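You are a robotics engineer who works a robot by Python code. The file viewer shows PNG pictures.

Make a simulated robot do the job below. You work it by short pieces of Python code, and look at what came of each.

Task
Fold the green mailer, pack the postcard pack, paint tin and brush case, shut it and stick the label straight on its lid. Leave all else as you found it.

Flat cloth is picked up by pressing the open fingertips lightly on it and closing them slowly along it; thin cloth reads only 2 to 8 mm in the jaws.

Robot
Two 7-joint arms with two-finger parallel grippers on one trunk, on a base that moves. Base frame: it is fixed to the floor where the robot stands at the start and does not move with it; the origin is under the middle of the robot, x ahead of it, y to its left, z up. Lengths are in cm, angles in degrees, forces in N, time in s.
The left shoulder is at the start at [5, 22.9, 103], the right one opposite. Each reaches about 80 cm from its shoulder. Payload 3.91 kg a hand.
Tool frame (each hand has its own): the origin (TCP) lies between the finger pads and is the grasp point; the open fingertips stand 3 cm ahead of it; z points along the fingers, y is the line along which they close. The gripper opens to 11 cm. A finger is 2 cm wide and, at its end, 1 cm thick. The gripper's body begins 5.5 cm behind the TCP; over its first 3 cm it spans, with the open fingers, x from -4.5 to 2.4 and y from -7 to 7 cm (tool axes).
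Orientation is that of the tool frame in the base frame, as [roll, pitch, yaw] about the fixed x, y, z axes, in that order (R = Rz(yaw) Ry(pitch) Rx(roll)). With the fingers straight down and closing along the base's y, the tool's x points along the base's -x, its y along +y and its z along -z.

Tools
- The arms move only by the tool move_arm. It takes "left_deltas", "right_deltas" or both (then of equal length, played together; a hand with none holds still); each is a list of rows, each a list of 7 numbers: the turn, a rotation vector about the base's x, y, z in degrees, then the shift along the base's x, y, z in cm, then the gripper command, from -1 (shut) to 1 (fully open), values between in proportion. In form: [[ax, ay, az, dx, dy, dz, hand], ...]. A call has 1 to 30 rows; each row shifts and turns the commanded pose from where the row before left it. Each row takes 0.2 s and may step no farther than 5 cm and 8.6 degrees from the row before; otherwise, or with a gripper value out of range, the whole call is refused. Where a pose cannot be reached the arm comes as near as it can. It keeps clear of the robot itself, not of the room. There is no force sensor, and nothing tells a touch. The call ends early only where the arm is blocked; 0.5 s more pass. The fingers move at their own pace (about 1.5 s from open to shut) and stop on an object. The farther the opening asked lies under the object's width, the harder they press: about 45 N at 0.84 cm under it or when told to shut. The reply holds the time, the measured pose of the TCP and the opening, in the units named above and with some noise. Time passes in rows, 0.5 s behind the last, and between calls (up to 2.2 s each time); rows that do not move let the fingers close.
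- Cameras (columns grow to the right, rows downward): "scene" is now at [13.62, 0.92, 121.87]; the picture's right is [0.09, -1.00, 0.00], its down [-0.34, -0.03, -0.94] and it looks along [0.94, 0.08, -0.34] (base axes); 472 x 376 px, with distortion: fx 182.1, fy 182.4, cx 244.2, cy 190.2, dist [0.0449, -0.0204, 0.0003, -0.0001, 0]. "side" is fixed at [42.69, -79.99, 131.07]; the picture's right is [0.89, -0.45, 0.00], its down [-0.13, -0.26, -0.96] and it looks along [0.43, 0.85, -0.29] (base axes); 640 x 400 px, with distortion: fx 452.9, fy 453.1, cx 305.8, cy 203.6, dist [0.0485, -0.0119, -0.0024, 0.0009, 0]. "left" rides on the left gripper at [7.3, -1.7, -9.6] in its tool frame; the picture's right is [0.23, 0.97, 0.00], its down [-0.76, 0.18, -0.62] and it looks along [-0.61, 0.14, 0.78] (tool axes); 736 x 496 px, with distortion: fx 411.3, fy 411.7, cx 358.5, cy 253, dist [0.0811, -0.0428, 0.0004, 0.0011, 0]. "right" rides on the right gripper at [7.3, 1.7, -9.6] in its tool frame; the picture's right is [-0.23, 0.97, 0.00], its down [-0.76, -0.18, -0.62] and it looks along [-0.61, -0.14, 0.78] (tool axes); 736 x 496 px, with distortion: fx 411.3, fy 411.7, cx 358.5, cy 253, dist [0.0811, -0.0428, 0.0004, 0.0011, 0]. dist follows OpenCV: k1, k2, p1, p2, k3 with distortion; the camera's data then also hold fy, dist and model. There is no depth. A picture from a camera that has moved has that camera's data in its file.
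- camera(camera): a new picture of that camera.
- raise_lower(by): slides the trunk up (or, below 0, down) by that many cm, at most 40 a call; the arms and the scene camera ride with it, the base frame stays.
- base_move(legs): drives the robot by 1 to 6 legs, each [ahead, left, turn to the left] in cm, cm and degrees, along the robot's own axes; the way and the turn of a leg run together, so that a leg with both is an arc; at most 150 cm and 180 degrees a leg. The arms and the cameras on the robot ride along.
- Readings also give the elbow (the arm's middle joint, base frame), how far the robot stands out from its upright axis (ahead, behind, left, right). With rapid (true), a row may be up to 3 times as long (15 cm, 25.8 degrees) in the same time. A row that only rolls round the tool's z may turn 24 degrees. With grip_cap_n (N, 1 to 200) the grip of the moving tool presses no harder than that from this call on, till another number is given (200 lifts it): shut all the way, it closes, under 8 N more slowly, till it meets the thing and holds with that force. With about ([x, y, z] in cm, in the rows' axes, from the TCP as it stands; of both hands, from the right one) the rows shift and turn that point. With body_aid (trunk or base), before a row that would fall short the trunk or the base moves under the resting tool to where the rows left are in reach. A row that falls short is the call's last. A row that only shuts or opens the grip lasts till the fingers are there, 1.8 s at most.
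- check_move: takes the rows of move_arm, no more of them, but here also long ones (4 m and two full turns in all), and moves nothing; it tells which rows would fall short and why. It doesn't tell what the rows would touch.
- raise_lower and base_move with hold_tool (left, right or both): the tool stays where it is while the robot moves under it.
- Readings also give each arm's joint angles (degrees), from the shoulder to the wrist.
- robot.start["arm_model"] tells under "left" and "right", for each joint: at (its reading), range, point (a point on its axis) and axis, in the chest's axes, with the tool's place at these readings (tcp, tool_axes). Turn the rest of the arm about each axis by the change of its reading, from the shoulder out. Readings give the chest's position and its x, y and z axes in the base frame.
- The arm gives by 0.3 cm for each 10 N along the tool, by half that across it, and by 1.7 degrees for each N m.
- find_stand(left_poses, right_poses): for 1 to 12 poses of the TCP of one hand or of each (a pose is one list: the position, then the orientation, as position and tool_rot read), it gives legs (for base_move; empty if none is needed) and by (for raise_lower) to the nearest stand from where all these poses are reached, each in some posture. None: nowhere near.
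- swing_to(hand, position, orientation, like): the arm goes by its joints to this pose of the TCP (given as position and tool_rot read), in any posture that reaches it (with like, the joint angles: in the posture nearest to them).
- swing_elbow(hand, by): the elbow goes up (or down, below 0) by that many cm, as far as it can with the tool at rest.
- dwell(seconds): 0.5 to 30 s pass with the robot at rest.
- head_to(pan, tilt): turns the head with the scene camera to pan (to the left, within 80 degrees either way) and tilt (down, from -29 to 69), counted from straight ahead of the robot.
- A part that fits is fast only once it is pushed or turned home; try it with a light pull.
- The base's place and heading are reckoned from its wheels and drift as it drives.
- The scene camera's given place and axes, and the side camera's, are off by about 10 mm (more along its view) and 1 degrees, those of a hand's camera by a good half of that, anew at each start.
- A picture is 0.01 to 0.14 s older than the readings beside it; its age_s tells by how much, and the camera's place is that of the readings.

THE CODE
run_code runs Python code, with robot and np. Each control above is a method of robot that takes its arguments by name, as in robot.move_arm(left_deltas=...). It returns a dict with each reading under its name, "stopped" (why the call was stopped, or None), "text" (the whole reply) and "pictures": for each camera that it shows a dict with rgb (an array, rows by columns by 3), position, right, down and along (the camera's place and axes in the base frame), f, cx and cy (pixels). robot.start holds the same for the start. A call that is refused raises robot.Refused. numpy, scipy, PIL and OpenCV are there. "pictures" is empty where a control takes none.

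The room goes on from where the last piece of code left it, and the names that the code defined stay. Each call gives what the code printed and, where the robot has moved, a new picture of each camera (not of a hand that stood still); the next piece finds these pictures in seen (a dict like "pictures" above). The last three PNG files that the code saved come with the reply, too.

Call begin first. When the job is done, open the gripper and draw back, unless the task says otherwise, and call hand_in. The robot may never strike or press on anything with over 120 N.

Request:
begin()

```text
The code runs in /workdir/runs/start0.
t: 0.0
left_position: [46.88, 18.5, 95.7]
left_tool_rot: [-180.0, 0.0, -180.0]
left_grip_width: 11.01
left_joint angles: [85.7, 37.4, -62.4, 96.1, 89.1, -115.2, 57.6]
left_elbow: [30.83, 40.16, 102.05]
right_position: [40.96, -18.03, 101.69]
right_tool_rot: [180.0, -0.1, 179.9]
right_grip_width: 10.99
right_joint angles: [98.4, 41.6, -67.5, 104.8, -75.6, 115.2, -112.3]
right_elbow: [29.01, -41.95, 107.38]
trunk travel left (down, up): [-25.0, 25.3]
robot x, y, heading: [-0.15, 0.09, 0.1]
stands out: [51.6, 29.5, 47.6, 49.0]
chest position: [0.01, -0.05, 103.02]
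chest axes: [[1.0, 0.0, 0.0], [0.0, 1.0, 0.0], [0.0, 0.0, 1.0]]
head pan, tilt: [4.9, 20.1]
at 0 s; pictures: scene, right, left, side
```

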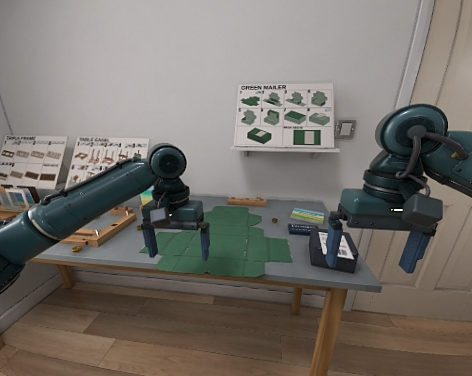

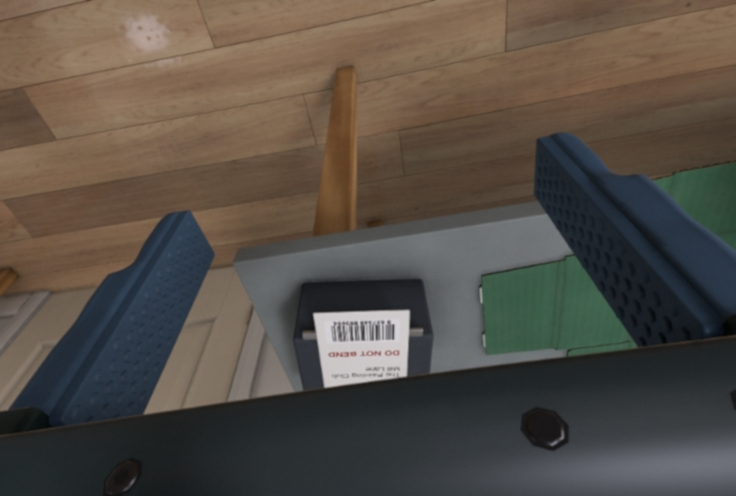

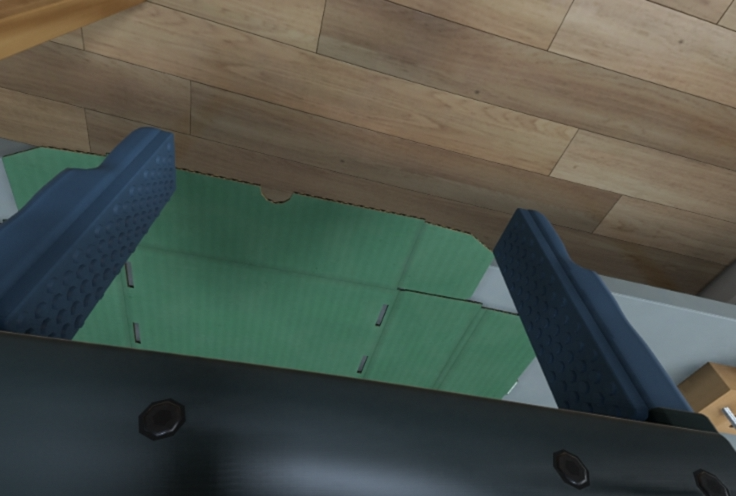

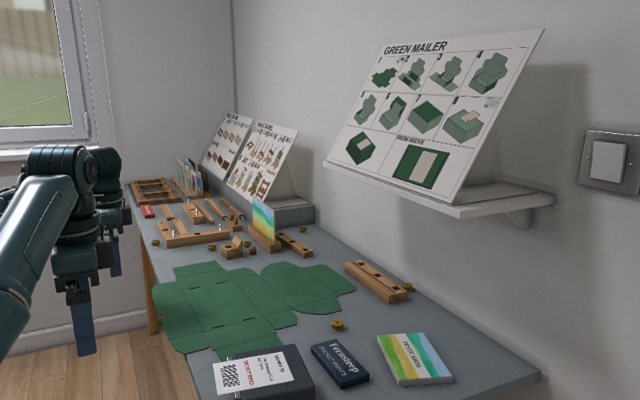

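```python
import cv2, json
from PIL import Image
print(robot.start.keys())
for k,v in robot.start.items():
    if k not in ('pictures','text'): print(k, v)
for k,p in robot.start['pictures'].items():
    print(k, {a:(b if a!='rgb' else b.shape) for a,b in p.items()})
def crop(p, box, s, name):
    im = Image.fromarray(p['rgb']).crop(box)
    im = im.resize((int(im.width*s), int(im.height*s)), Image.LANCZOS)
    im.save(name)
crop(robot.start['pictures']['side'], (320,20,560,220), 5, 'a.png')
crop(robot.start['pictures']['side'], (120,160,480,400), 3.5, 'b.png')
import os; print(os.getcwd(), os.listdir('.'))
```

```text
dict_keys(['stopped', 'text', 't', 'left_position', 'left_tool_rot', 'left_grip_width', 'left_joint angles', 'left_elbow', 'right_position', 'right_tool_rot', 'right_grip_width', 'right_joint angles', 'right_elbow', 'trunk travel left (down, up)', 'robot x, y, heading', 'stands out', 'chest position', 'chest axes', 'head pan, tilt', 'pictures', 'arm_model'])
stopped None
t 0.0
left_position [46.88, 18.5, 95.7]
left_tool_rot [-180.0, 0.0, -180.0]
left_grip_width 11.01
left_joint angles [85.7, 37.4, -62.4, 96.1, 89.1, -115.2, 57.6]
left_elbow [30.83, 40.16, 102.05]
right_position [40.96, -18.03, 101.69]
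right_tool_rot [180.0, -0.1, 179.9]
right_grip_width 10.99
right_joint angles [98.4, 41.6, -67.5, 104.8, -75.6, 115.2, -112.3]
right_elbow [29.01, -41.95, 107.38]
trunk travel left (down, up) [-25.0, 25.3]
robot x, y, heading [-0.15, 0.09, 0.1]
stands out [51.6, 29.5, 47.6, 49.0]
chest position [0.01, -0.05, 103.02]
chest axes [[1.0, 0.0, 0.0], [0.0, 1.0, 0.0], [0.0, 0.0, 1.0]]
head pan, tilt [4.9, 20.1]
arm_model {'left': {'at': [85.69, 37.45, -62.42, 96.12, 89.09, -115.17, 57.63], 'range': [[-66.0, 170.0], [-23.0, 147.0], [-147.0, 147.0], [2.0, 144.0], [-164.0, 164.0], [-115.0, 115.0], [-172.0, 172.0]], 'point': [[5.0, 16.46, 0.0], [5.0, 22.9, 0.0], [12.36, 28.55, -0.55], [30.69, 40.34, -1.01], [37.03, 34.06, 3.05], [46.92, 18.47, 11.72], [46.92, 18.47, 6.22]], 'axis': [[0.0, -1.0, 0.0], [0.0751, 0.0, 0.9972], [-0.7917, -0.608, 0.0596], [0.2142, -0.3676, -0.905], [-0.4846, 0.7645, -0.4252], [-0.8446, -0.5353, 0.0001], [0.0001, 0.0, 1.0]], 'slides': [False, False, False, False, False, False, False], 'tcp': [46.92, 18.47, -7.28], 'tool_axes': [[-1.0, 0.0, 0.0001], [0.0, 1.0, 0.0], [-0.0001, 0.0, -1.0]]}, 'right': {'at': [98.42, 41.62, -67.48, 104.82, -75.56, 115.16, -112.3], 'range': [[-66.0, 170.0], [-23.0, 147.0], [-147.0, 147.0], [2.0, 144.0], [-164.0, 164.0], [-115.0, 115.0], [-172.0, 172.0]], 'point': [[5.0, -16.46, 0.0], [5.0, -22.9, 0.0], [11.88, -29.08, 1.02], [29.03, -42.11, 4.33], [34.03, -35.0, 8.86], [41.04, -17.92, 17.54], [41.04, -17.92, 12.04]], 'axis': [[0.0, -1.0, 0.0], [0.1464, 0.0, -0.9892], [0.7395, -0.6642, 0.1095], [-0.387, -0.2864, 0.8765], [0.3433, 0.8375, 0.4252], [-0.9252, 0.3794, -0.0001], [0.0001, 0.0, -1.0]], 'slides': [False, False, False, False, False, False, False], 'tcp': [41.04, -17.92, -1.46], 'tool_axes': [[-1.0, -0.0001, -0.0001], [-0.0001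, 1.0, 0.0], [0.0001, 0.0, -1.0]]}}
scene {'position': array([ 13.62,   0.92, 121.87]), 'right': array([ 0.0854, -0.9963,  0.    ]), 'down': array([-0.3421, -0.0293, -0.9392]), 'along': array([ 0.9358,  0.0803, -0.3433]), 'f': 182.1, 'cx': 244.2, 'cy': 190.2, 'fy': 182.4, 'dist': array([ 0.0449, -0.0204,  0.0003, -0.0001,  0.    ]), 'model': 'radial', 'age_s': 0.02, 'rgb': (376, 472, 3)}
right {'position': array([ 33.62, -16.33, 110.97]), 'right': array([2.270e-01, 9.739e-01, 6.000e-04]), 'down': array([ 0.7617, -0.1779,  0.6231]), 'along': array([ 0.607 , -0.1409, -0.7821]), 'f': 411.3, 'cx': 358.5, 'cy': 253.0, 'fy': 411.7, 'dist': array([ 0.0811, -0.0428,  0.0004,  0.0011,  0.    ]), 'model': 'radial', 'age_s': 0.047, 'rgb': (496, 736, 3)}
left {'position': array([ 39.81,  16.74, 105.27]), 'right': array([-2.286e-01,  9.735e-01,  3.000e-04]), 'down': array([0.7617, 0.1787, 0.6228]), 'along': array([ 0.6063,  0.1426, -0.7823]), 'f': 411.3, 'cx': 358.5, 'cy': 253.0, 'fy': 411.7, 'dist': array([ 0.0811, -0.0428,  0.0004,  0.0011,  0.    ]), 'model': 'radial', 'age_s': 0.042, 'rgb': (496, 736, 3)}
side {'position': array([ 42.69, -79.99, 131.07]), 'right': array([ 0.8912, -0.4536,  0.    ]), 'down': array([-0.1302, -0.2558, -0.9579]), 'along': array([ 0.4345,  0.8537, -0.287 ]), 'f': 452.9, 'cx': 305.8, 'cy': 203.6, 'fy': 453.1, 'dist': array([ 0.0485, -0.0119, -0.0024,  0.0009,  0.    ]), 'model': 'radial', 'age_s': 0.017, 'rgb': (400, 640, 3)}
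/workdir/runs/start0 ['now.json', '.link', '.new', 'a.png', '.mark', '.shown', 'printed.txt', 'pics', 'b.png']
at 0 s; pictures: a.png, b.png
```

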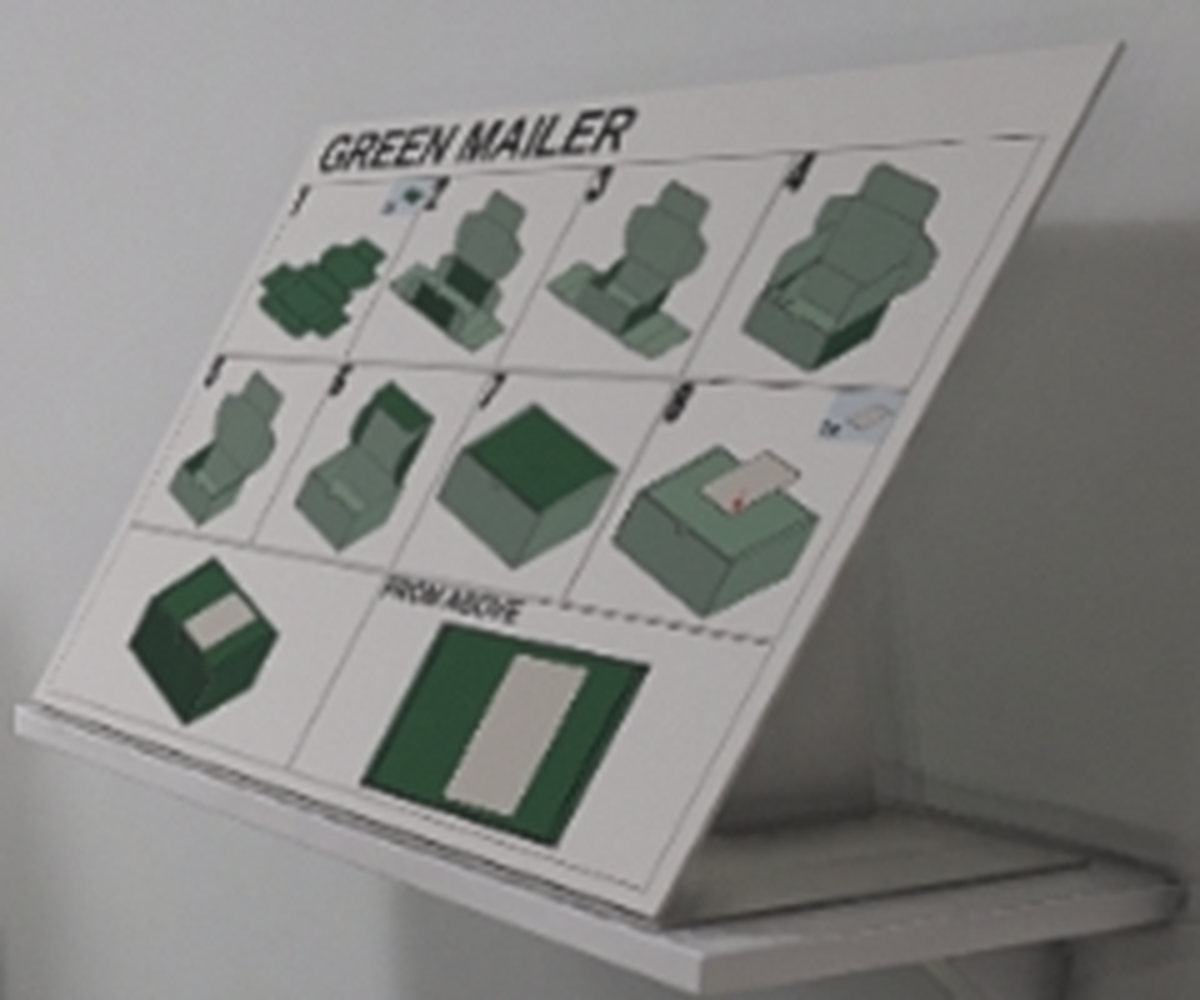

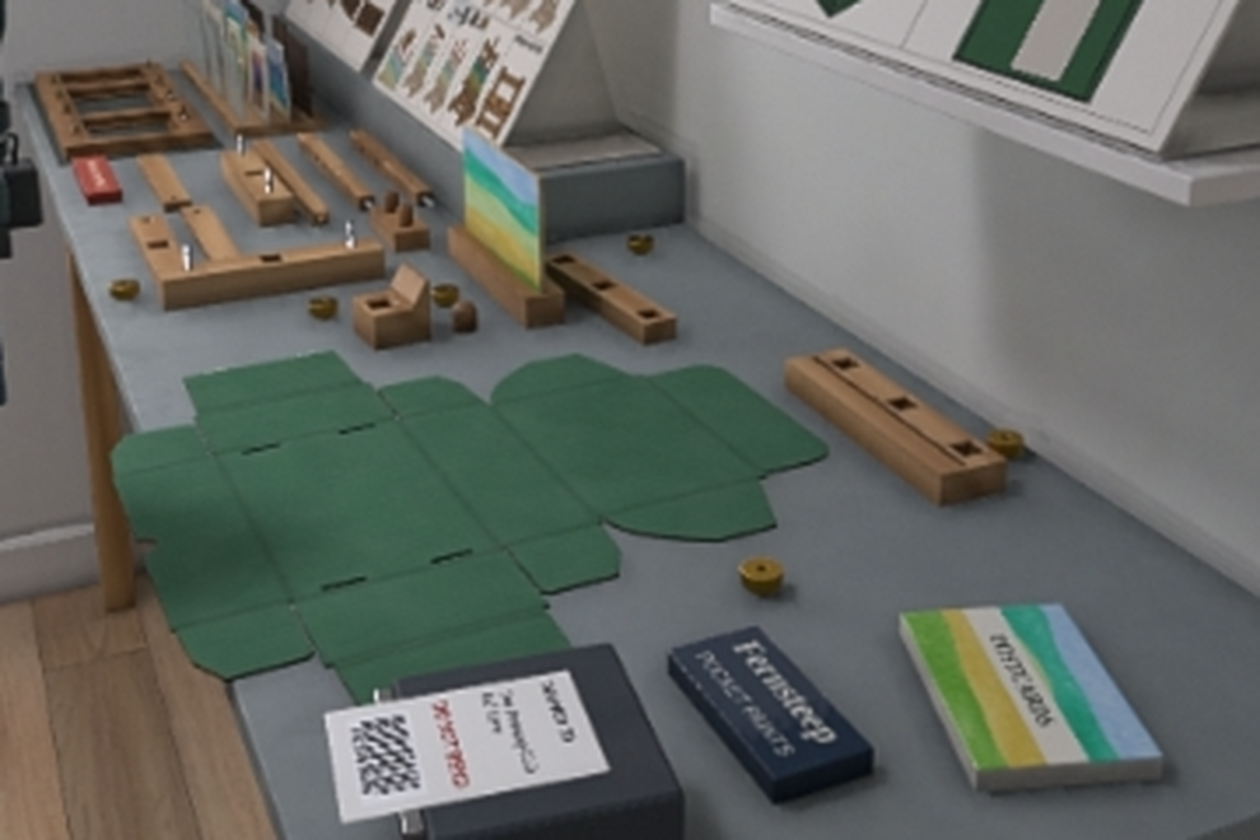

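```python
import time
from scipy.spatial.transform import Rotation as Rot
from PIL import ImageDraw
np.set_printoptions(precision=2, suppress=True, linewidth=160)
S = dict(robot.start)
def upd(r):
    for k,v in r.items():
        if k not in ('pictures',): S[k]=v
    return r
def Kof(p): return np.array([[p['f'],0,p['cx']],[0,p.get('fy',p['f']),p['cy']],[0,0,1.]])
def Rof(p): return np.array([p['right'],p['down'],p['along']],float)
def ray(p,uv):
    x = cv2.undistortPoints(np.array([[uv]],float),Kof(p),np.array(p['dist'],float))[0,0]
    d = Rof(p).T@np.array([x[0],x[1],1.]); return np.array(p['position'],float), d/np.linalg.norm(d)
def onz(p,uv,z):
    o,d=ray(p,uv); return o+d*(z-o[2])/d[2]
def onplane(p,uv,pt,n):
    o,d=ray(p,uv); n=np.array(n,float); return o+d*((np.array(pt)-o)@n)/(d@n)
def proj(p,X):
    X=np.atleast_2d(np.array(X,float)); Y=(X-np.array(p['position']))@Rof(p).T
    uv,_=cv2.projectPoints(Y,np.zeros(3),np.zeros(3),Kof(p),np.array(p['dist'],float))
    return uv[:,0]
def tri(*obs):
    A=np.zeros((3,3));b=np.zeros(3); rs=[]
    for p,uv in obs:
        o,d=ray(p,uv); M=np.eye(3)-np.outer(d,d); A+=M;b+=M@o; rs.append((o,M))
    X=np.linalg.solve(A,b); return X, [round(float(np.linalg.norm(M@(X-o))),2) for o,M in rs]
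P0=robot.start['pictures']
print('card TL', tri((P0['scene'],(238,83)),(P0['side'],(384,45))))
print('card TR', tri((P0['scene'],(334,82)),(P0['side'],(545,28))))
print('card BL', tri((P0['scene'],(233,146)),(P0['side'],(326,160))))
print('card BR', tri((P0['scene'],(335,148)),(P0['side'],(451,203))))
print('table corner', tri((P0['scene'],(381,286)),(P0['right'],(234,261))))
crop(P0['scene'], (100,170,400,320), 4.5, 'a.png')
```

```text
card TL (array([109.41,  11.83, 137.38]), [1.57, 1.57])
card TR (array([108.27, -30.09, 137.29]), [0.96, 0.96])
card BL (array([ 95.24,  12.68, 111.28]), [1.24, 1.24])
card BR (array([ 93.51, -29.83, 111.52]), [0.65, 0.65])
table corner (array([ 58.1 , -35.39,  77.11]), [0.23, 0.23])
at 0 s; pictures: a.png
```

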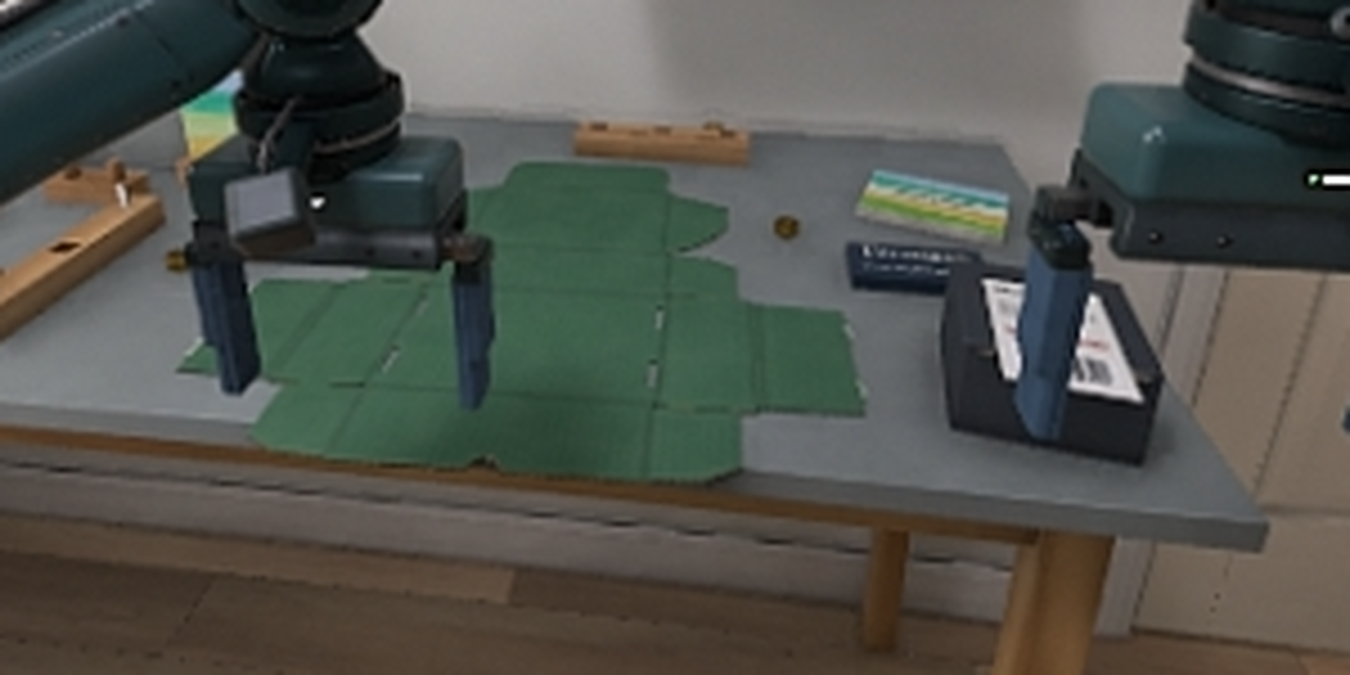

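```python
def RM(rpy): return Rot.from_euler('xyz',rpy,degrees=True).as_matrix()
def RPY(R): return Rot.from_matrix(R).as_euler('xyz',degrees=True)
def Rax(ax,deg):
    a={'x':[1,0,0],'y':[0,1,0],'z':[0,0,1]}[ax] if isinstance(ax,str) else np.array(ax,float)/np.linalg.norm(ax)
    return Rot.from_rotvec(np.radians(deg)*np.array(a,float)).as_matrix()
DOWN=np.array([[-1,0,0],[0,1,0],[0,0,-1.]])
def meas(h): return np.array(S[h+'_position'],float), RM(S[h+'_tool_rot'])
CMD={h:[*meas(h),1.0] for h in ('left','right')}
def sync(h=None):
    for k in ([h] if h else ['left','right']):
        p,R=meas(k); CMD[k][0]=p; CMD[k][1]=R
def g(w): return float(np.clip(w/11*2-1,-1,1))
def seg(p0,R0,p1,R1,step,astep):
    rv=Rot.from_matrix(R1@R0.T).as_rotvec(degrees=True); d=np.array(p1,float)-p0
    n=max(1,int(np.ceil(np.linalg.norm(d)/step-1e-6)),int(np.ceil(np.linalg.norm(rv)/astep-1e-6)))
    return rv,d,n
def mkrows(h,wps,step=4.0,astep=8.0):
    p,R,gr=CMD[h]; rows=[]
    for w in wps:
        p1=p if w[0] is None else np.array(w[0],float); R1=R if len(w)<2 or w[1] is None else w[1]
        if len(w)>2 and w[2] is not None: gr=w[2]
        rv,d,n=seg(p,R,p1,R1,step,astep)
        rows+= [[*(rv/n),*(d/n),gr]]*n
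        p,R=p1,R1
    return rows,[p,R,gr]
def status(hs=('left','right')):
    for h in hs:
        p,R=meas(h); e=p-CMD[h][0]; a=Rot.from_matrix(R@CMD[h][1].T).as_rotvec(degrees=True)
        print(h,'pos',p,'rpy',np.array(S[h+'_tool_rot']),'w',S[h+'_grip_width'],'err',e,a,'J',S[h+'_joint angles'],'elb',S[h+'_elbow'])
LAST={}
def play(L=None,Rr=None,quiet=False,**kw):
    n=max(len(L or []),len(Rr or []))
    def pad(rows,h):
        if rows is None: return None
        return [list(map(float,r)) for r in rows]+[[0,0,0,0,0,0,float(rows[-1][6])]]*(n-len(rows))
    L=pad(L,'left');Rr=pad(Rr,'right'); ok=True
    for i in range(0,n,30):
        a={}
        if L: a['left_deltas']=L[i:i+30]
        if Rr: a['right_deltas']=Rr[i:i+30]
        r=upd(robot.move_arm(**a,**kw)); LAST['r']=r
        for h,rows in (('left',L),('right',Rr)):
            if rows:
                for q in rows[i:i+30]:
                    CMD[h][0]=CMD[h][0]+np.array(q[3:6]); CMD[h][1]=Rot.from_rotvec(q[:3],degrees=True).as_matrix()@CMD[h][1]; CMD[h][2]=q[6]
        if r['stopped']:
            print('STOPPED',r['stopped']); ok=False
            status([h for h,x in (('left',L),('right',Rr)) if x]); 
            for h,x in (('left',L),('right',Rr)):
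                if x: sync(h)
            return False
    if not quiet: status([h for h,x in (('left',L),('right',Rr)) if x])
    return ok
def go(h,*wps,step=4.0,astep=8.0,**kw):
    rows,_=mkrows(h,wps,step,astep)
    return play(rows if h=='left' else None, rows if h=='right' else None,**kw)
def go2(wl,wr,step=4.0,astep=8.0,**kw):
    return play(mkrows('left',wl,step,astep)[0],mkrows('right',wr,step,astep)[0],**kw)
def chk(h,*wps):
    rows,_=mkrows(h,wps,1000,1000)
    r=robot.check_move(**{h+'_deltas':[list(map(float,x)) for x in rows]}); print(r['text']); return r
def cam(n): 
    r=robot.camera(camera=n); upd(r); return r['pictures'][n]
def save(p,name,rot=0,s=1):
    im=Image.fromarray(p['rgb']).rotate(rot,expand=True)
    if s!=1: im=im.resize((int(im.width*s),int(im.height*s)),Image.LANCZOS)
    im.save(name)
CAMOFF={'left':np.array([7.3,-1.7,-9.6]),'right':np.array([7.3,1.7,-9.6])}
Rt=Rax('y',-32)@Rax('z',13)@DOWN
pt=np.array([70,-9,138])-Rt@CAMOFF['right']
print(pt, RPY(Rt))
chk('right',([50,-18,118],None),(pt,Rt))
print(robot.find_stand(right_poses=[[*map(float,pt),*map(float,RPY(Rt))]]))
```

```text
[ 81.44  -9.01 133.83] [-172.     31.09 -164.77]
right hand would fall short: row 2 (row 2: joint 6 at its end (1 is at the shoulder); short by 30.3 cm and 29.0 degrees; no clear posture reaches the last pose from here; it does with the base 30.0 cm ahead and 0.0 to the left and the trunk moved by 15.0; with body_aid the robot looks for a place from which the rows are in reach)
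{'stopped': None, 'text': 'legs: [[30.0, 0.0, 0.0]]\nby: 20.0', 'legs': [[30.0, 0.0, 0.0]], 'by': 20.0, 'pictures': {}}
at 0 s; pictures: scene, side
```

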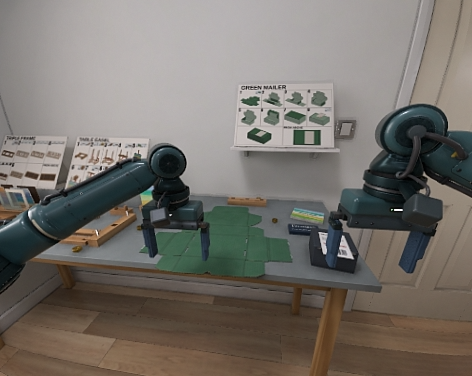

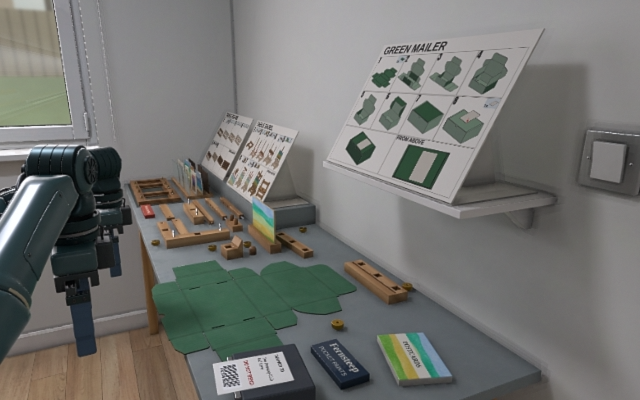

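```python
r=upd(robot.raise_lower(by=24)); print(r['text'])
r=upd(robot.base_move(legs=[[22,0,0]])); print(r['text']); sync()
chk('right',(pt,Rt))
```

```text
t: 3.4
left_position: [46.94, 18.42, 119.62]
left_tool_rot: [-180.0, 0.0, -180.0]
left_grip_width: 11.01
left_joint angles: [85.7, 37.5, -62.6, 96.1, 89.1, -115.1, 57.7]
left_elbow: [30.89, 40.51, 125.97]
right_position: [41.01, -17.95, 125.45]
right_tool_rot: [180.0, -0.1, 179.9]
right_grip_width: 10.99
right_joint angles: [98.6, 41.7, -67.8, 104.9, -75.4, 115.0, -112.4]
right_elbow: [28.96, -42.19, 131.28]
trunk travel left (down, up): [-49.0, 1.3]
robot x, y, heading: [-0.15, 0.09, 0.1]
stands out: [51.6, 29.5, 47.6, 49.1]
chest position: [0.06, -0.02, 126.91]
chest axes: [[1.0, 0.0, -0.0001], [0.0, 1.0, 0.0], [0.0001, 0.0, 1.0]]
head pan, tilt: [4.9, 20.1]
t: 5.5
left_position: [68.55, 18.49, 119.66]
left_tool_rot: [-180.0, 0.0, -179.9]
left_grip_width: 11.01
left_joint angles: [85.8, 37.4, -62.5, 96.1, 89.2, -115.1, 57.7]
left_elbow: [51.9, 40.15, 125.85]
right_position: [62.77, -17.96, 125.63]
right_tool_rot: [180.0, -0.1, -180.0]
right_grip_width: 10.99
right_joint angles: [98.7, 41.7, -67.8, 104.8, -75.4, 115.0, -112.4]
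right_elbow: [50.62, -42.3, 131.56]
trunk travel left (down, up): [-48.9, 1.4]
robot x, y, heading: [21.69, -0.1, 0.2]
stands out: [51.7, 29.5, 47.6, 49.1]
chest position: [21.61, -0.18, 126.86]
chest axes: [[1.0, 0.0015, -0.0006], [-0.0015, 1.0, 0.0], [0.0006, 0.0, 1.0]]
head pan, tilt: [4.9, 20.1]
every row is in reach
at 5 s; pictures: scene, right, left, side
```

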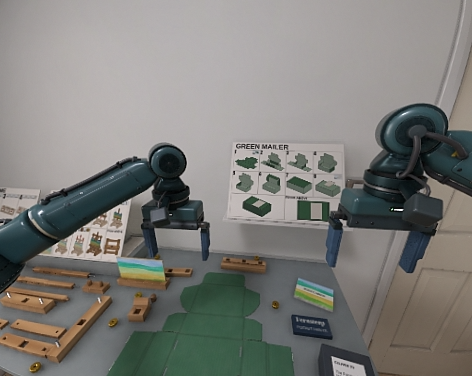

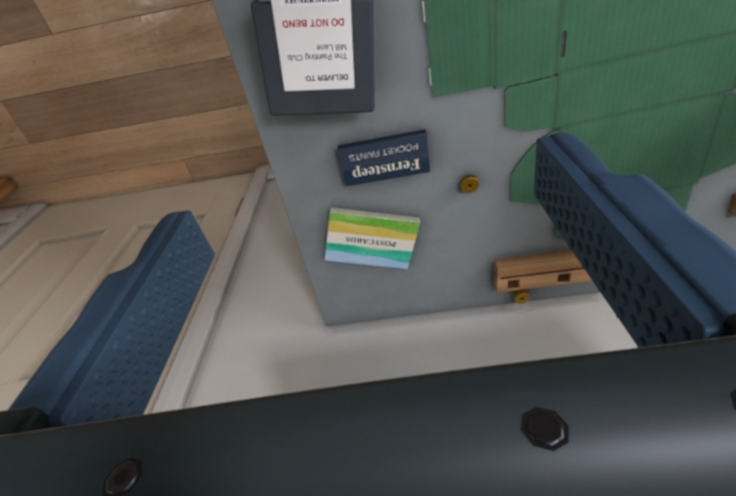

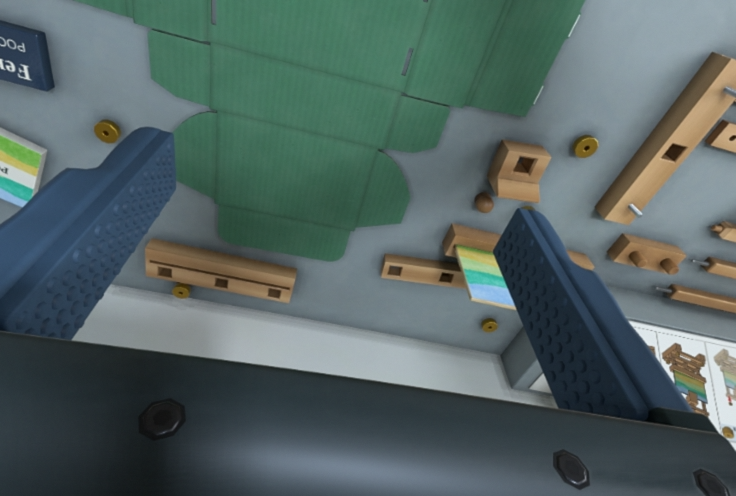

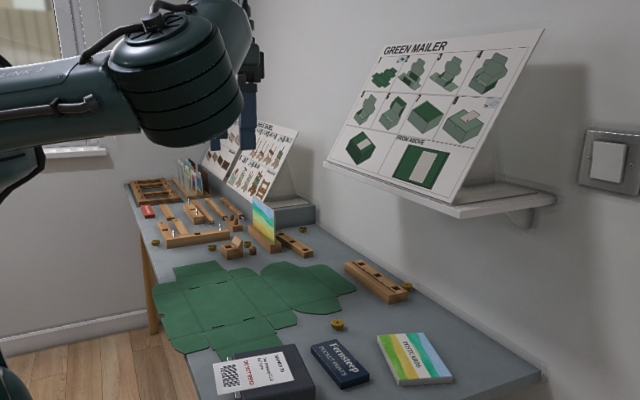

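```python
V1=dict(seen)
go('right',(pt,Rt))
p=cam('right'); save(p,'a.png',180,2)
```

```text
right pos [ 81.23  -8.95 133.58] rpy [-171.5   31.1 -164.5] w 10.99 err [-0.21  0.06 -0.25] [-0.41 -0.13  0.01] J [115.0, 19.3, -86.3, 71.3, -97.0, 89.4, -141.3] elb [53.86, -31.52, 139.44]
at 7 s; pictures: scene, right, side, a.png
```

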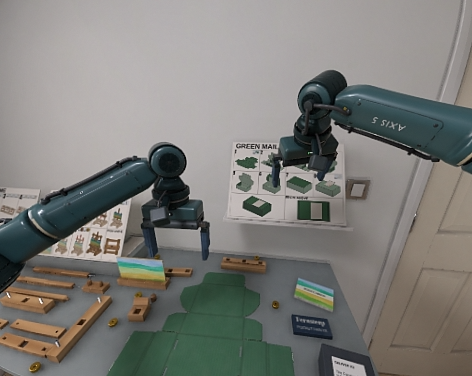

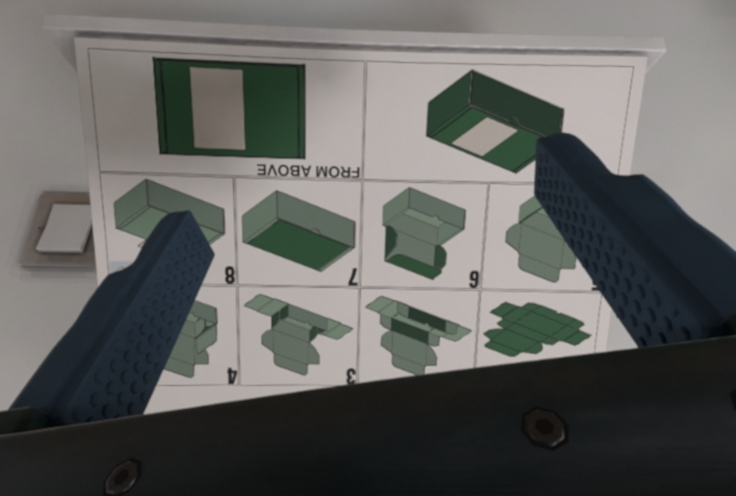

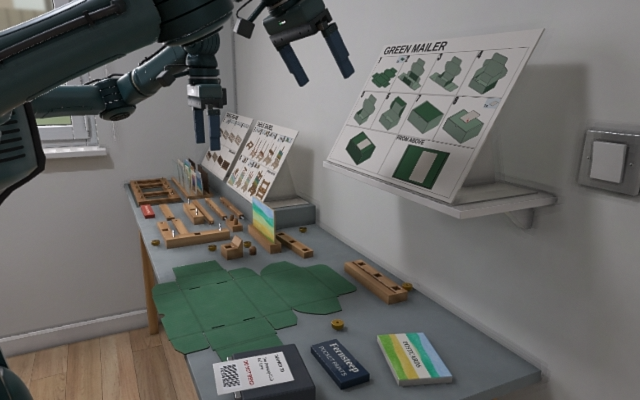

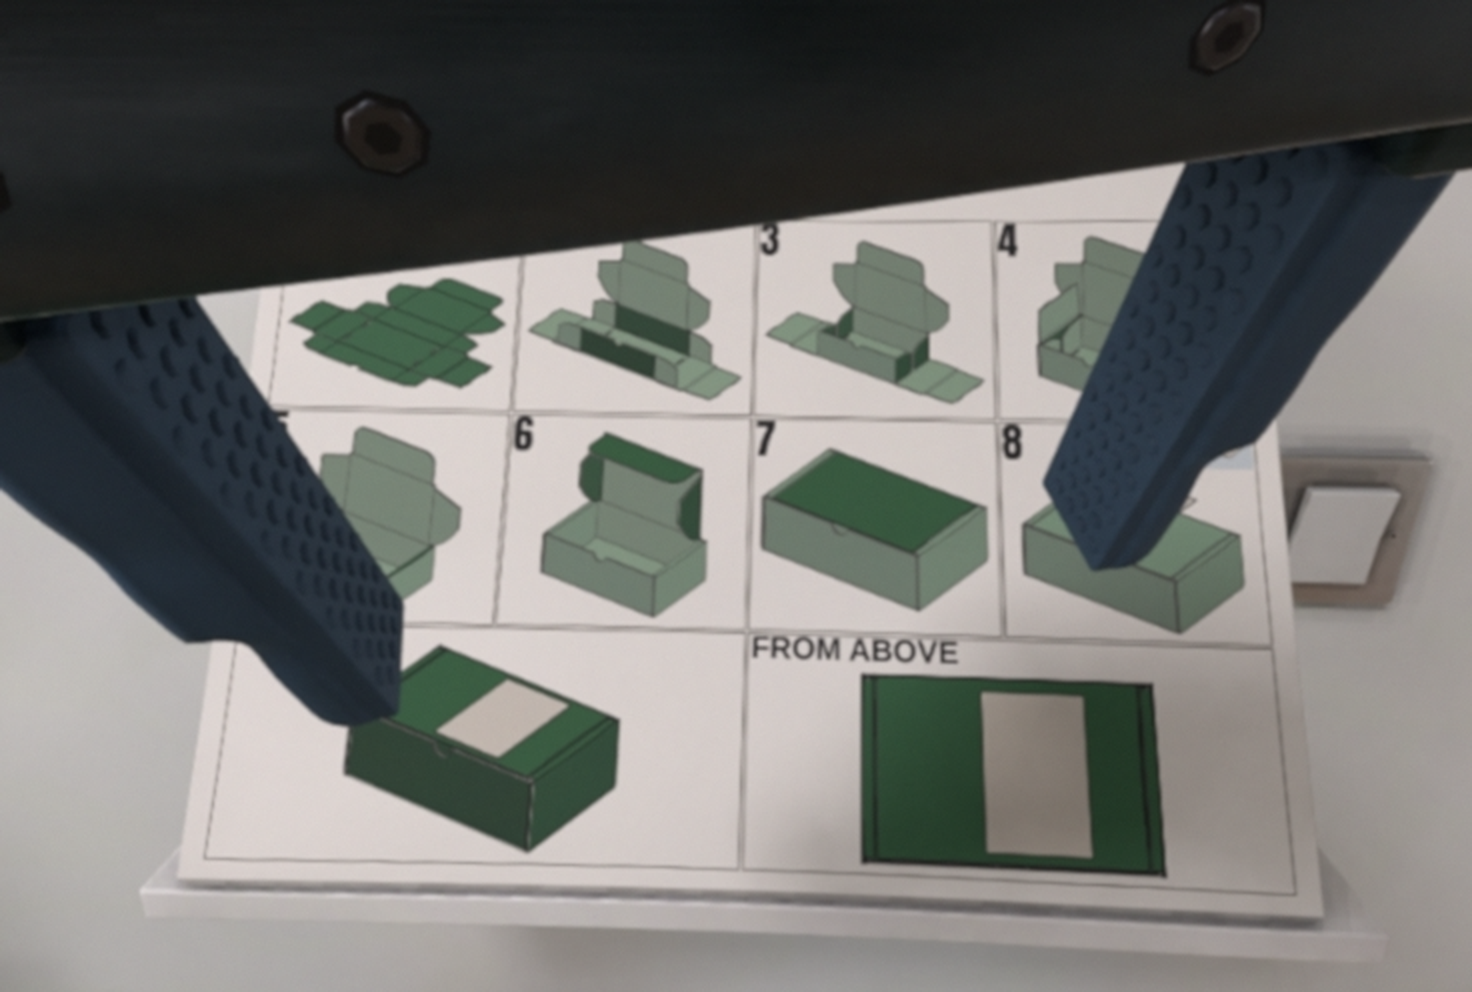

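```python
Rt2=Rax('y',-42)@Rax('z',13)@DOWN
pt2=np.array([78,-14,140])-Rt2@CAMOFF['right']; print(pt2)
r=chk('right',(pt2,Rt2))
if 'every row' in r['text']:
    go('right',(pt2,Rt2))
    p=cam('right'); save(p,'a.png',180,2)
```

```text
[ 89.99 -14.01 137.88]
every row is in reach
right pos [ 89.81 -14.24 137.75] rpy [-168.9   40.8 -162.9] w 10.99 err [-0.18 -0.23 -0.13] [ 0.29 -0.03  0.07] J [114.9, 15.5, -86.3, 49.6, -102.0, 78.7, -158.1] elb [54.36, -29.39, 139.78]
at 8 s; pictures: scene, right, side, a.png
```

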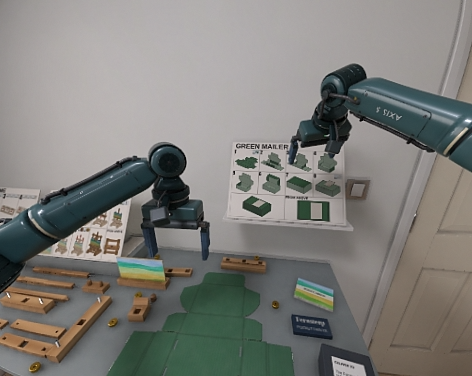

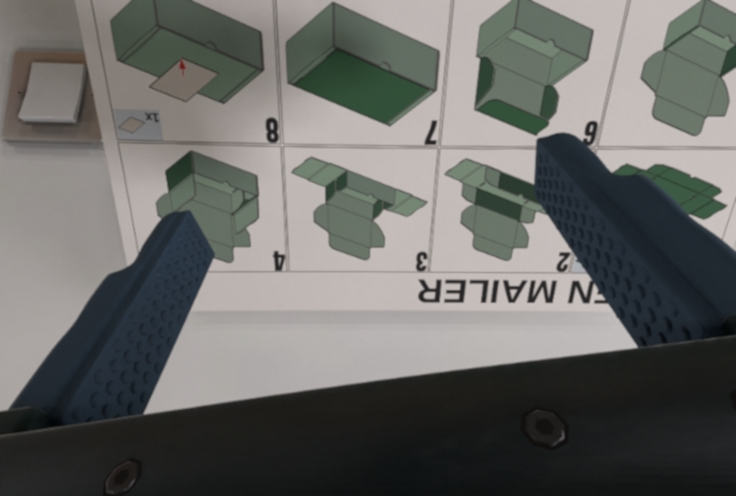

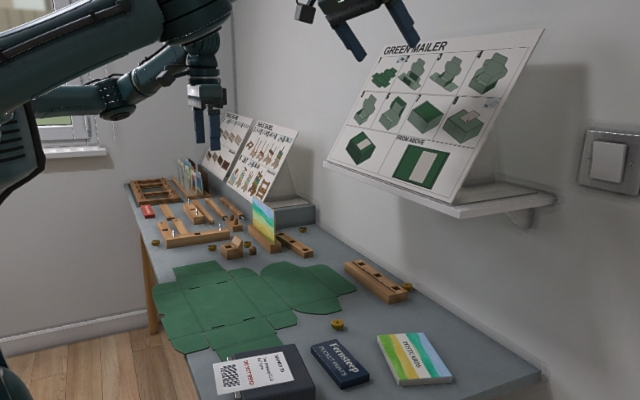

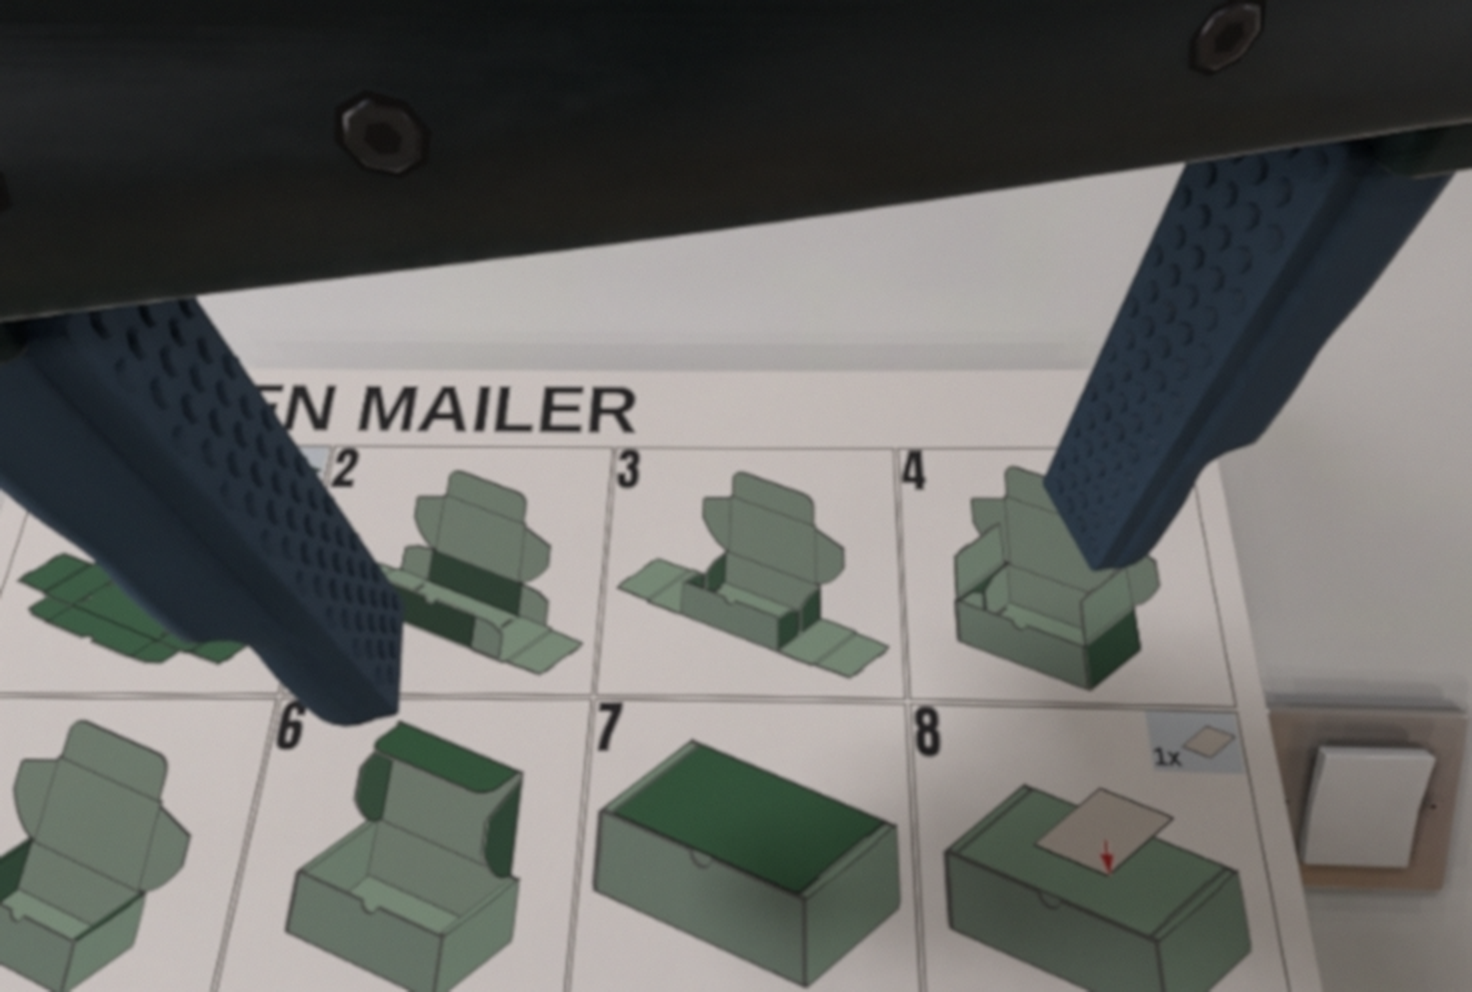

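```python
go('right',(pt,Rt),([66,-18,122],DOWN))
FW=Rax('z',180)@DOWN   # camera on far side
def camR(h,R):
    s=1 if h=='left' else -1
    return R@np.array([[0.2286*s,0.9735,0],[-0.7617,0.1787*s,-0.6228],[-0.6063,0.1426*s,0.7823]]).T
Rl=Rax('y',-38)@Rax('z',-13)@FW; Rr=Rax('y',-38)@Rax('z',13)@FW
print(camR('left',Rl),camR('right',Rr))
chk('right',(None,Rax('z',90)@DOWN),(None,Rax('z',179)@DOWN))
chk('right',(None,Rax('z',-90)@DOWN),(None,Rax('z',-179)@DOWN))
chk('left',(None,Rax('z',90)@DOWN),(None,Rax('z',179)@DOWN))
chk('left',(None,Rax('z',-90)@DOWN),(None,Rax('z',-179)@DOWN))
```

```text
right pos [ 65.75 -17.93 121.98] rpy [-180.     0.4 -179.8] w 10.99 err [-0.25  0.07 -0.02] [ 0.  -0.4  0.2] J [106.2, 42.8, -85.4, 101.6, -75.3, 102.5, -119.3] elb [49.83, -42.47, 133.72]
[[ 0.   -1.   -0.01]
 [-1.   -0.   -0.  ]
 [ 0.    0.01 -1.  ]] [[-0.   -1.   -0.01]
 [-1.    0.    0.  ]
 [-0.    0.01 -1.  ]]
right hand would fall short: row 1, 2 (row 1: joint 6, 7 at its end (1 is at the shoulder); short by 0.2 cm and 35.0 degrees; another posture of the arm reaches the last pose; with body_aid the robot looks for a place from which the rows are in reach)
every row is in reach
left hand would fall short: row 2 (row 2: joint 3, 7 at its end (1 is at the shoulder); short by 0.2 cm and 42.0 degrees; another posture of the arm reaches the last pose; with body_aid the robot looks for a place from which the rows are in reach)
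every row is in reach
at 10 s; pictures: scene, right, side
```

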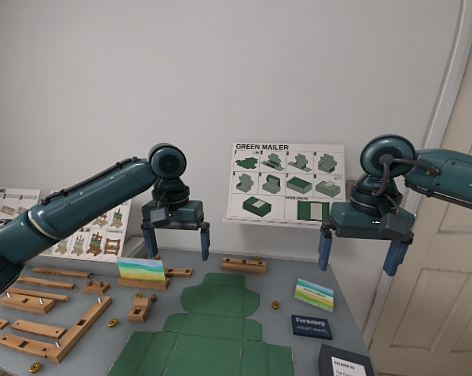

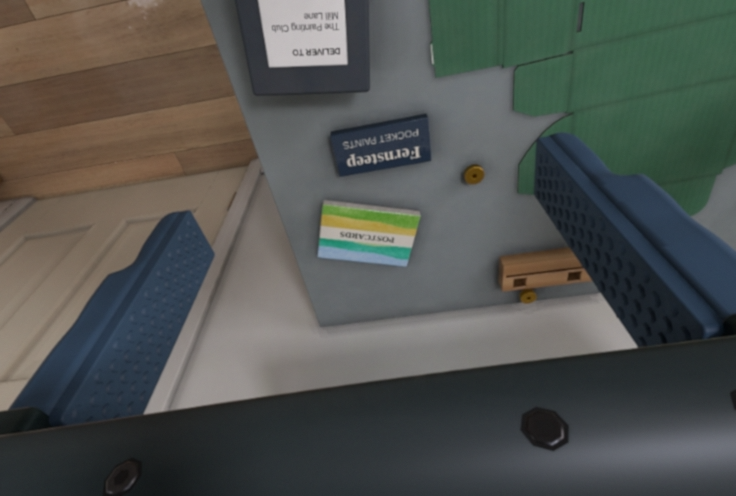

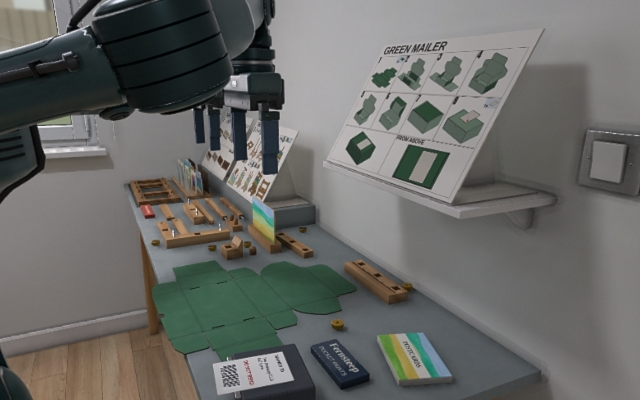

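```python
go2([(None,Rax('z',-90)@DOWN),(None,Rax('z',-179)@DOWN)],[(None,Rax('z',-90)@DOWN),(None,Rax('z',-179)@DOWN)],astep=16)
pl=np.array([66,16,122])-Rl@CAMOFF['left']; pr=np.array([68,-18,118])-Rr@CAMOFF['right']
print(pl,pr); chk('left',(pl,Rl)); chk('right',(pr,Rr))
go2([(pl,Rl)],[(pr,Rr)])
upd(robot.head_to(pan=5,tilt=50))
```

```text
left pos [ 68.55  18.44 119.66] rpy [-179.9    0.1    1.1] w 11.01 err [ 0.   -0.05  0.  ] [0.1 0.1 0.1] J [100.0, 40.8, -82.3, 96.0, 99.3, -103.3, -122.3] elb [51.14, 41.6, 131.46]
right pos [ 66.   -17.97 121.91] rpy [-179.8    0.3    1.1] w 10.99 err [ 0.    0.03 -0.09] [0.19 0.3  0.1 ] J [118.1, 41.9, -101.2, 100.4, -67.9, 94.1, 56.2] elb [48.03, -42.06, 138.08]
[ 66.    15.99 109.82] [ 68.   -17.99 105.82]
every row is in reach
every row is in reach
left pos [ 66.07  15.67 109.83] rpy [-169.8  -37.   -16.8] w 11.01 err [ 0.07 -0.32  0.01] [ 0.14 -0.19 -0.33] J [89.6, 49.9, -94.3, 131.7, 48.6, -82.3, -107.6] elb [48.0, 45.5, 126.6]
right pos [ 67.94 -18.1  105.88] rpy [169.9 -36.4  16.6] w 10.99 err [-0.06 -0.11  0.06] [-0.23  0.41  0.19] J [102.1, 49.1, -116.5, 127.3, -134.2, 67.7, 78.3] elb [48.44, -45.16, 130.83]
at 17 s; pictures: scene, right, left, side
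```

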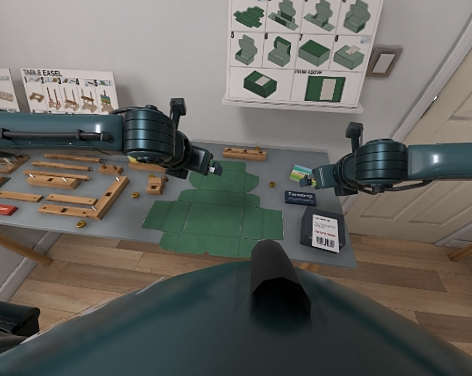

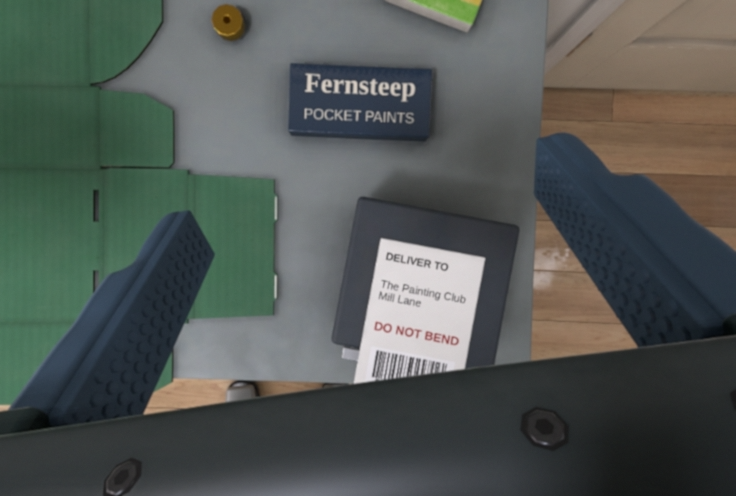

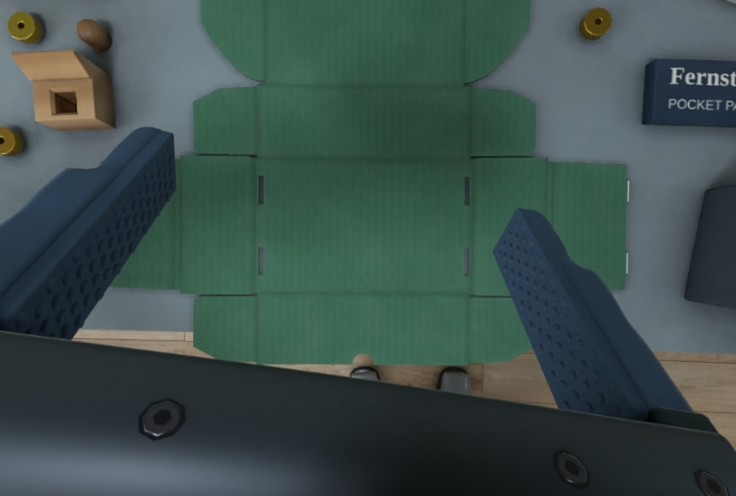

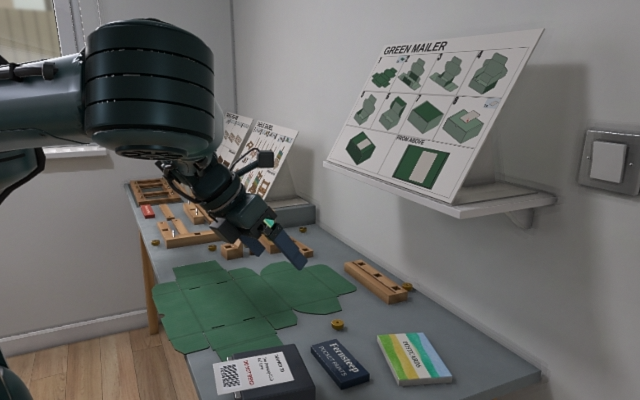

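```python
import pickle
VIEWS=[]
def snap(h):
    p=cam(h); p=dict(p); p['h']=h
    if h in('left','right'): p['tp'],p['tR']=meas(h)
    VIEWS.append(p); return p
def campose(h,c,pitch=-38,yaw=0,roll=0):
    s=-1 if h=='left' else 1
    R=Rax('z',yaw)@Rax('x',roll)@Rax('y',pitch)@Rax('z',13*s)@FW
    return np.array(c,float)-R@CAMOFF[h],R
snap('left');snap('right')
go2([campose('left',[84,16,120])],[campose('right',[82,-18,116])]); snap('left');snap('right')
go2([campose('left',[66,45,120])],[campose('right',[68,0,116])]); snap('left');snap('right')
go2([campose('left',[62,70,120],yaw=30)],[campose('right',[68,16,116],yaw=30)]); snap('left');snap('right')
for i,k in enumerate((2,4,6)): save(VIEWS[k],f'v{i}.png')
```

```text
left pos [ 83.82  15.83 107.99] rpy [-170.   -36.8  -16.4] w 11.01 err [-0.18 -0.16  0.17] [ 0.04  0.05 -0.05] J [86.7, 34.8, -93.1, 88.9, 53.9, -64.7, -129.7] elb [53.24, 39.0, 125.82]
right pos [ 81.9  -18.19 103.76] rpy [169.8 -36.6  16.7] w 10.99 err [-0.1  -0.2  -0.06] [-0.25  0.2   0.23] J [96.2, 36.7, -114.4, 93.8, -125.7, 52.8, 62.2] elb [52.55, -39.84, 129.26]
left pos [ 66.13  44.85 107.8 ] rpy [-169.9  -37.   -16.4] w 11.01 err [ 0.13 -0.14 -0.02] [ 0.06 -0.16  0.01] J [83.0, 94.7, -92.0, 115.9, 68.7, -46.9, -163.5] elb [25.89, 54.08, 127.18]
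right pos [ 67.87  -0.08 103.74] rpy [169.8 -36.6  16.6] w 10.99 err [-0.13 -0.09 -0.08] [-0.25  0.2   0.13] J [93.6, 13.5, -109.8, 109.6, -131.6, 78.9, 93.3] elb [57.51, -28.16, 128.64]
left pos [ 62.1   69.99 108.05] rpy [-170.2  -36.9   14. ] w 11.01 err [0.09 0.   0.23] [-0.12 -0.07  0.23] J [39.1, 100.1, -57.6, 82.0, 87.6, -36.9, -172.1] elb [25.05, 53.51, 131.15]
right pos [ 68.1   15.89 103.53] rpy [170.2 -36.7  46.4] w 10.99 err [ 0.1  -0.12 -0.29] [-0.02  0.21  0.17] J [90.5, -4.3, -106.8, 88.7, -128.0, 60.2, 65.9] elb [57.26, -18.65, 127.43]
at 23 s; pictures: scene, right, left, side, v0.png, v1.png, v2.png
```

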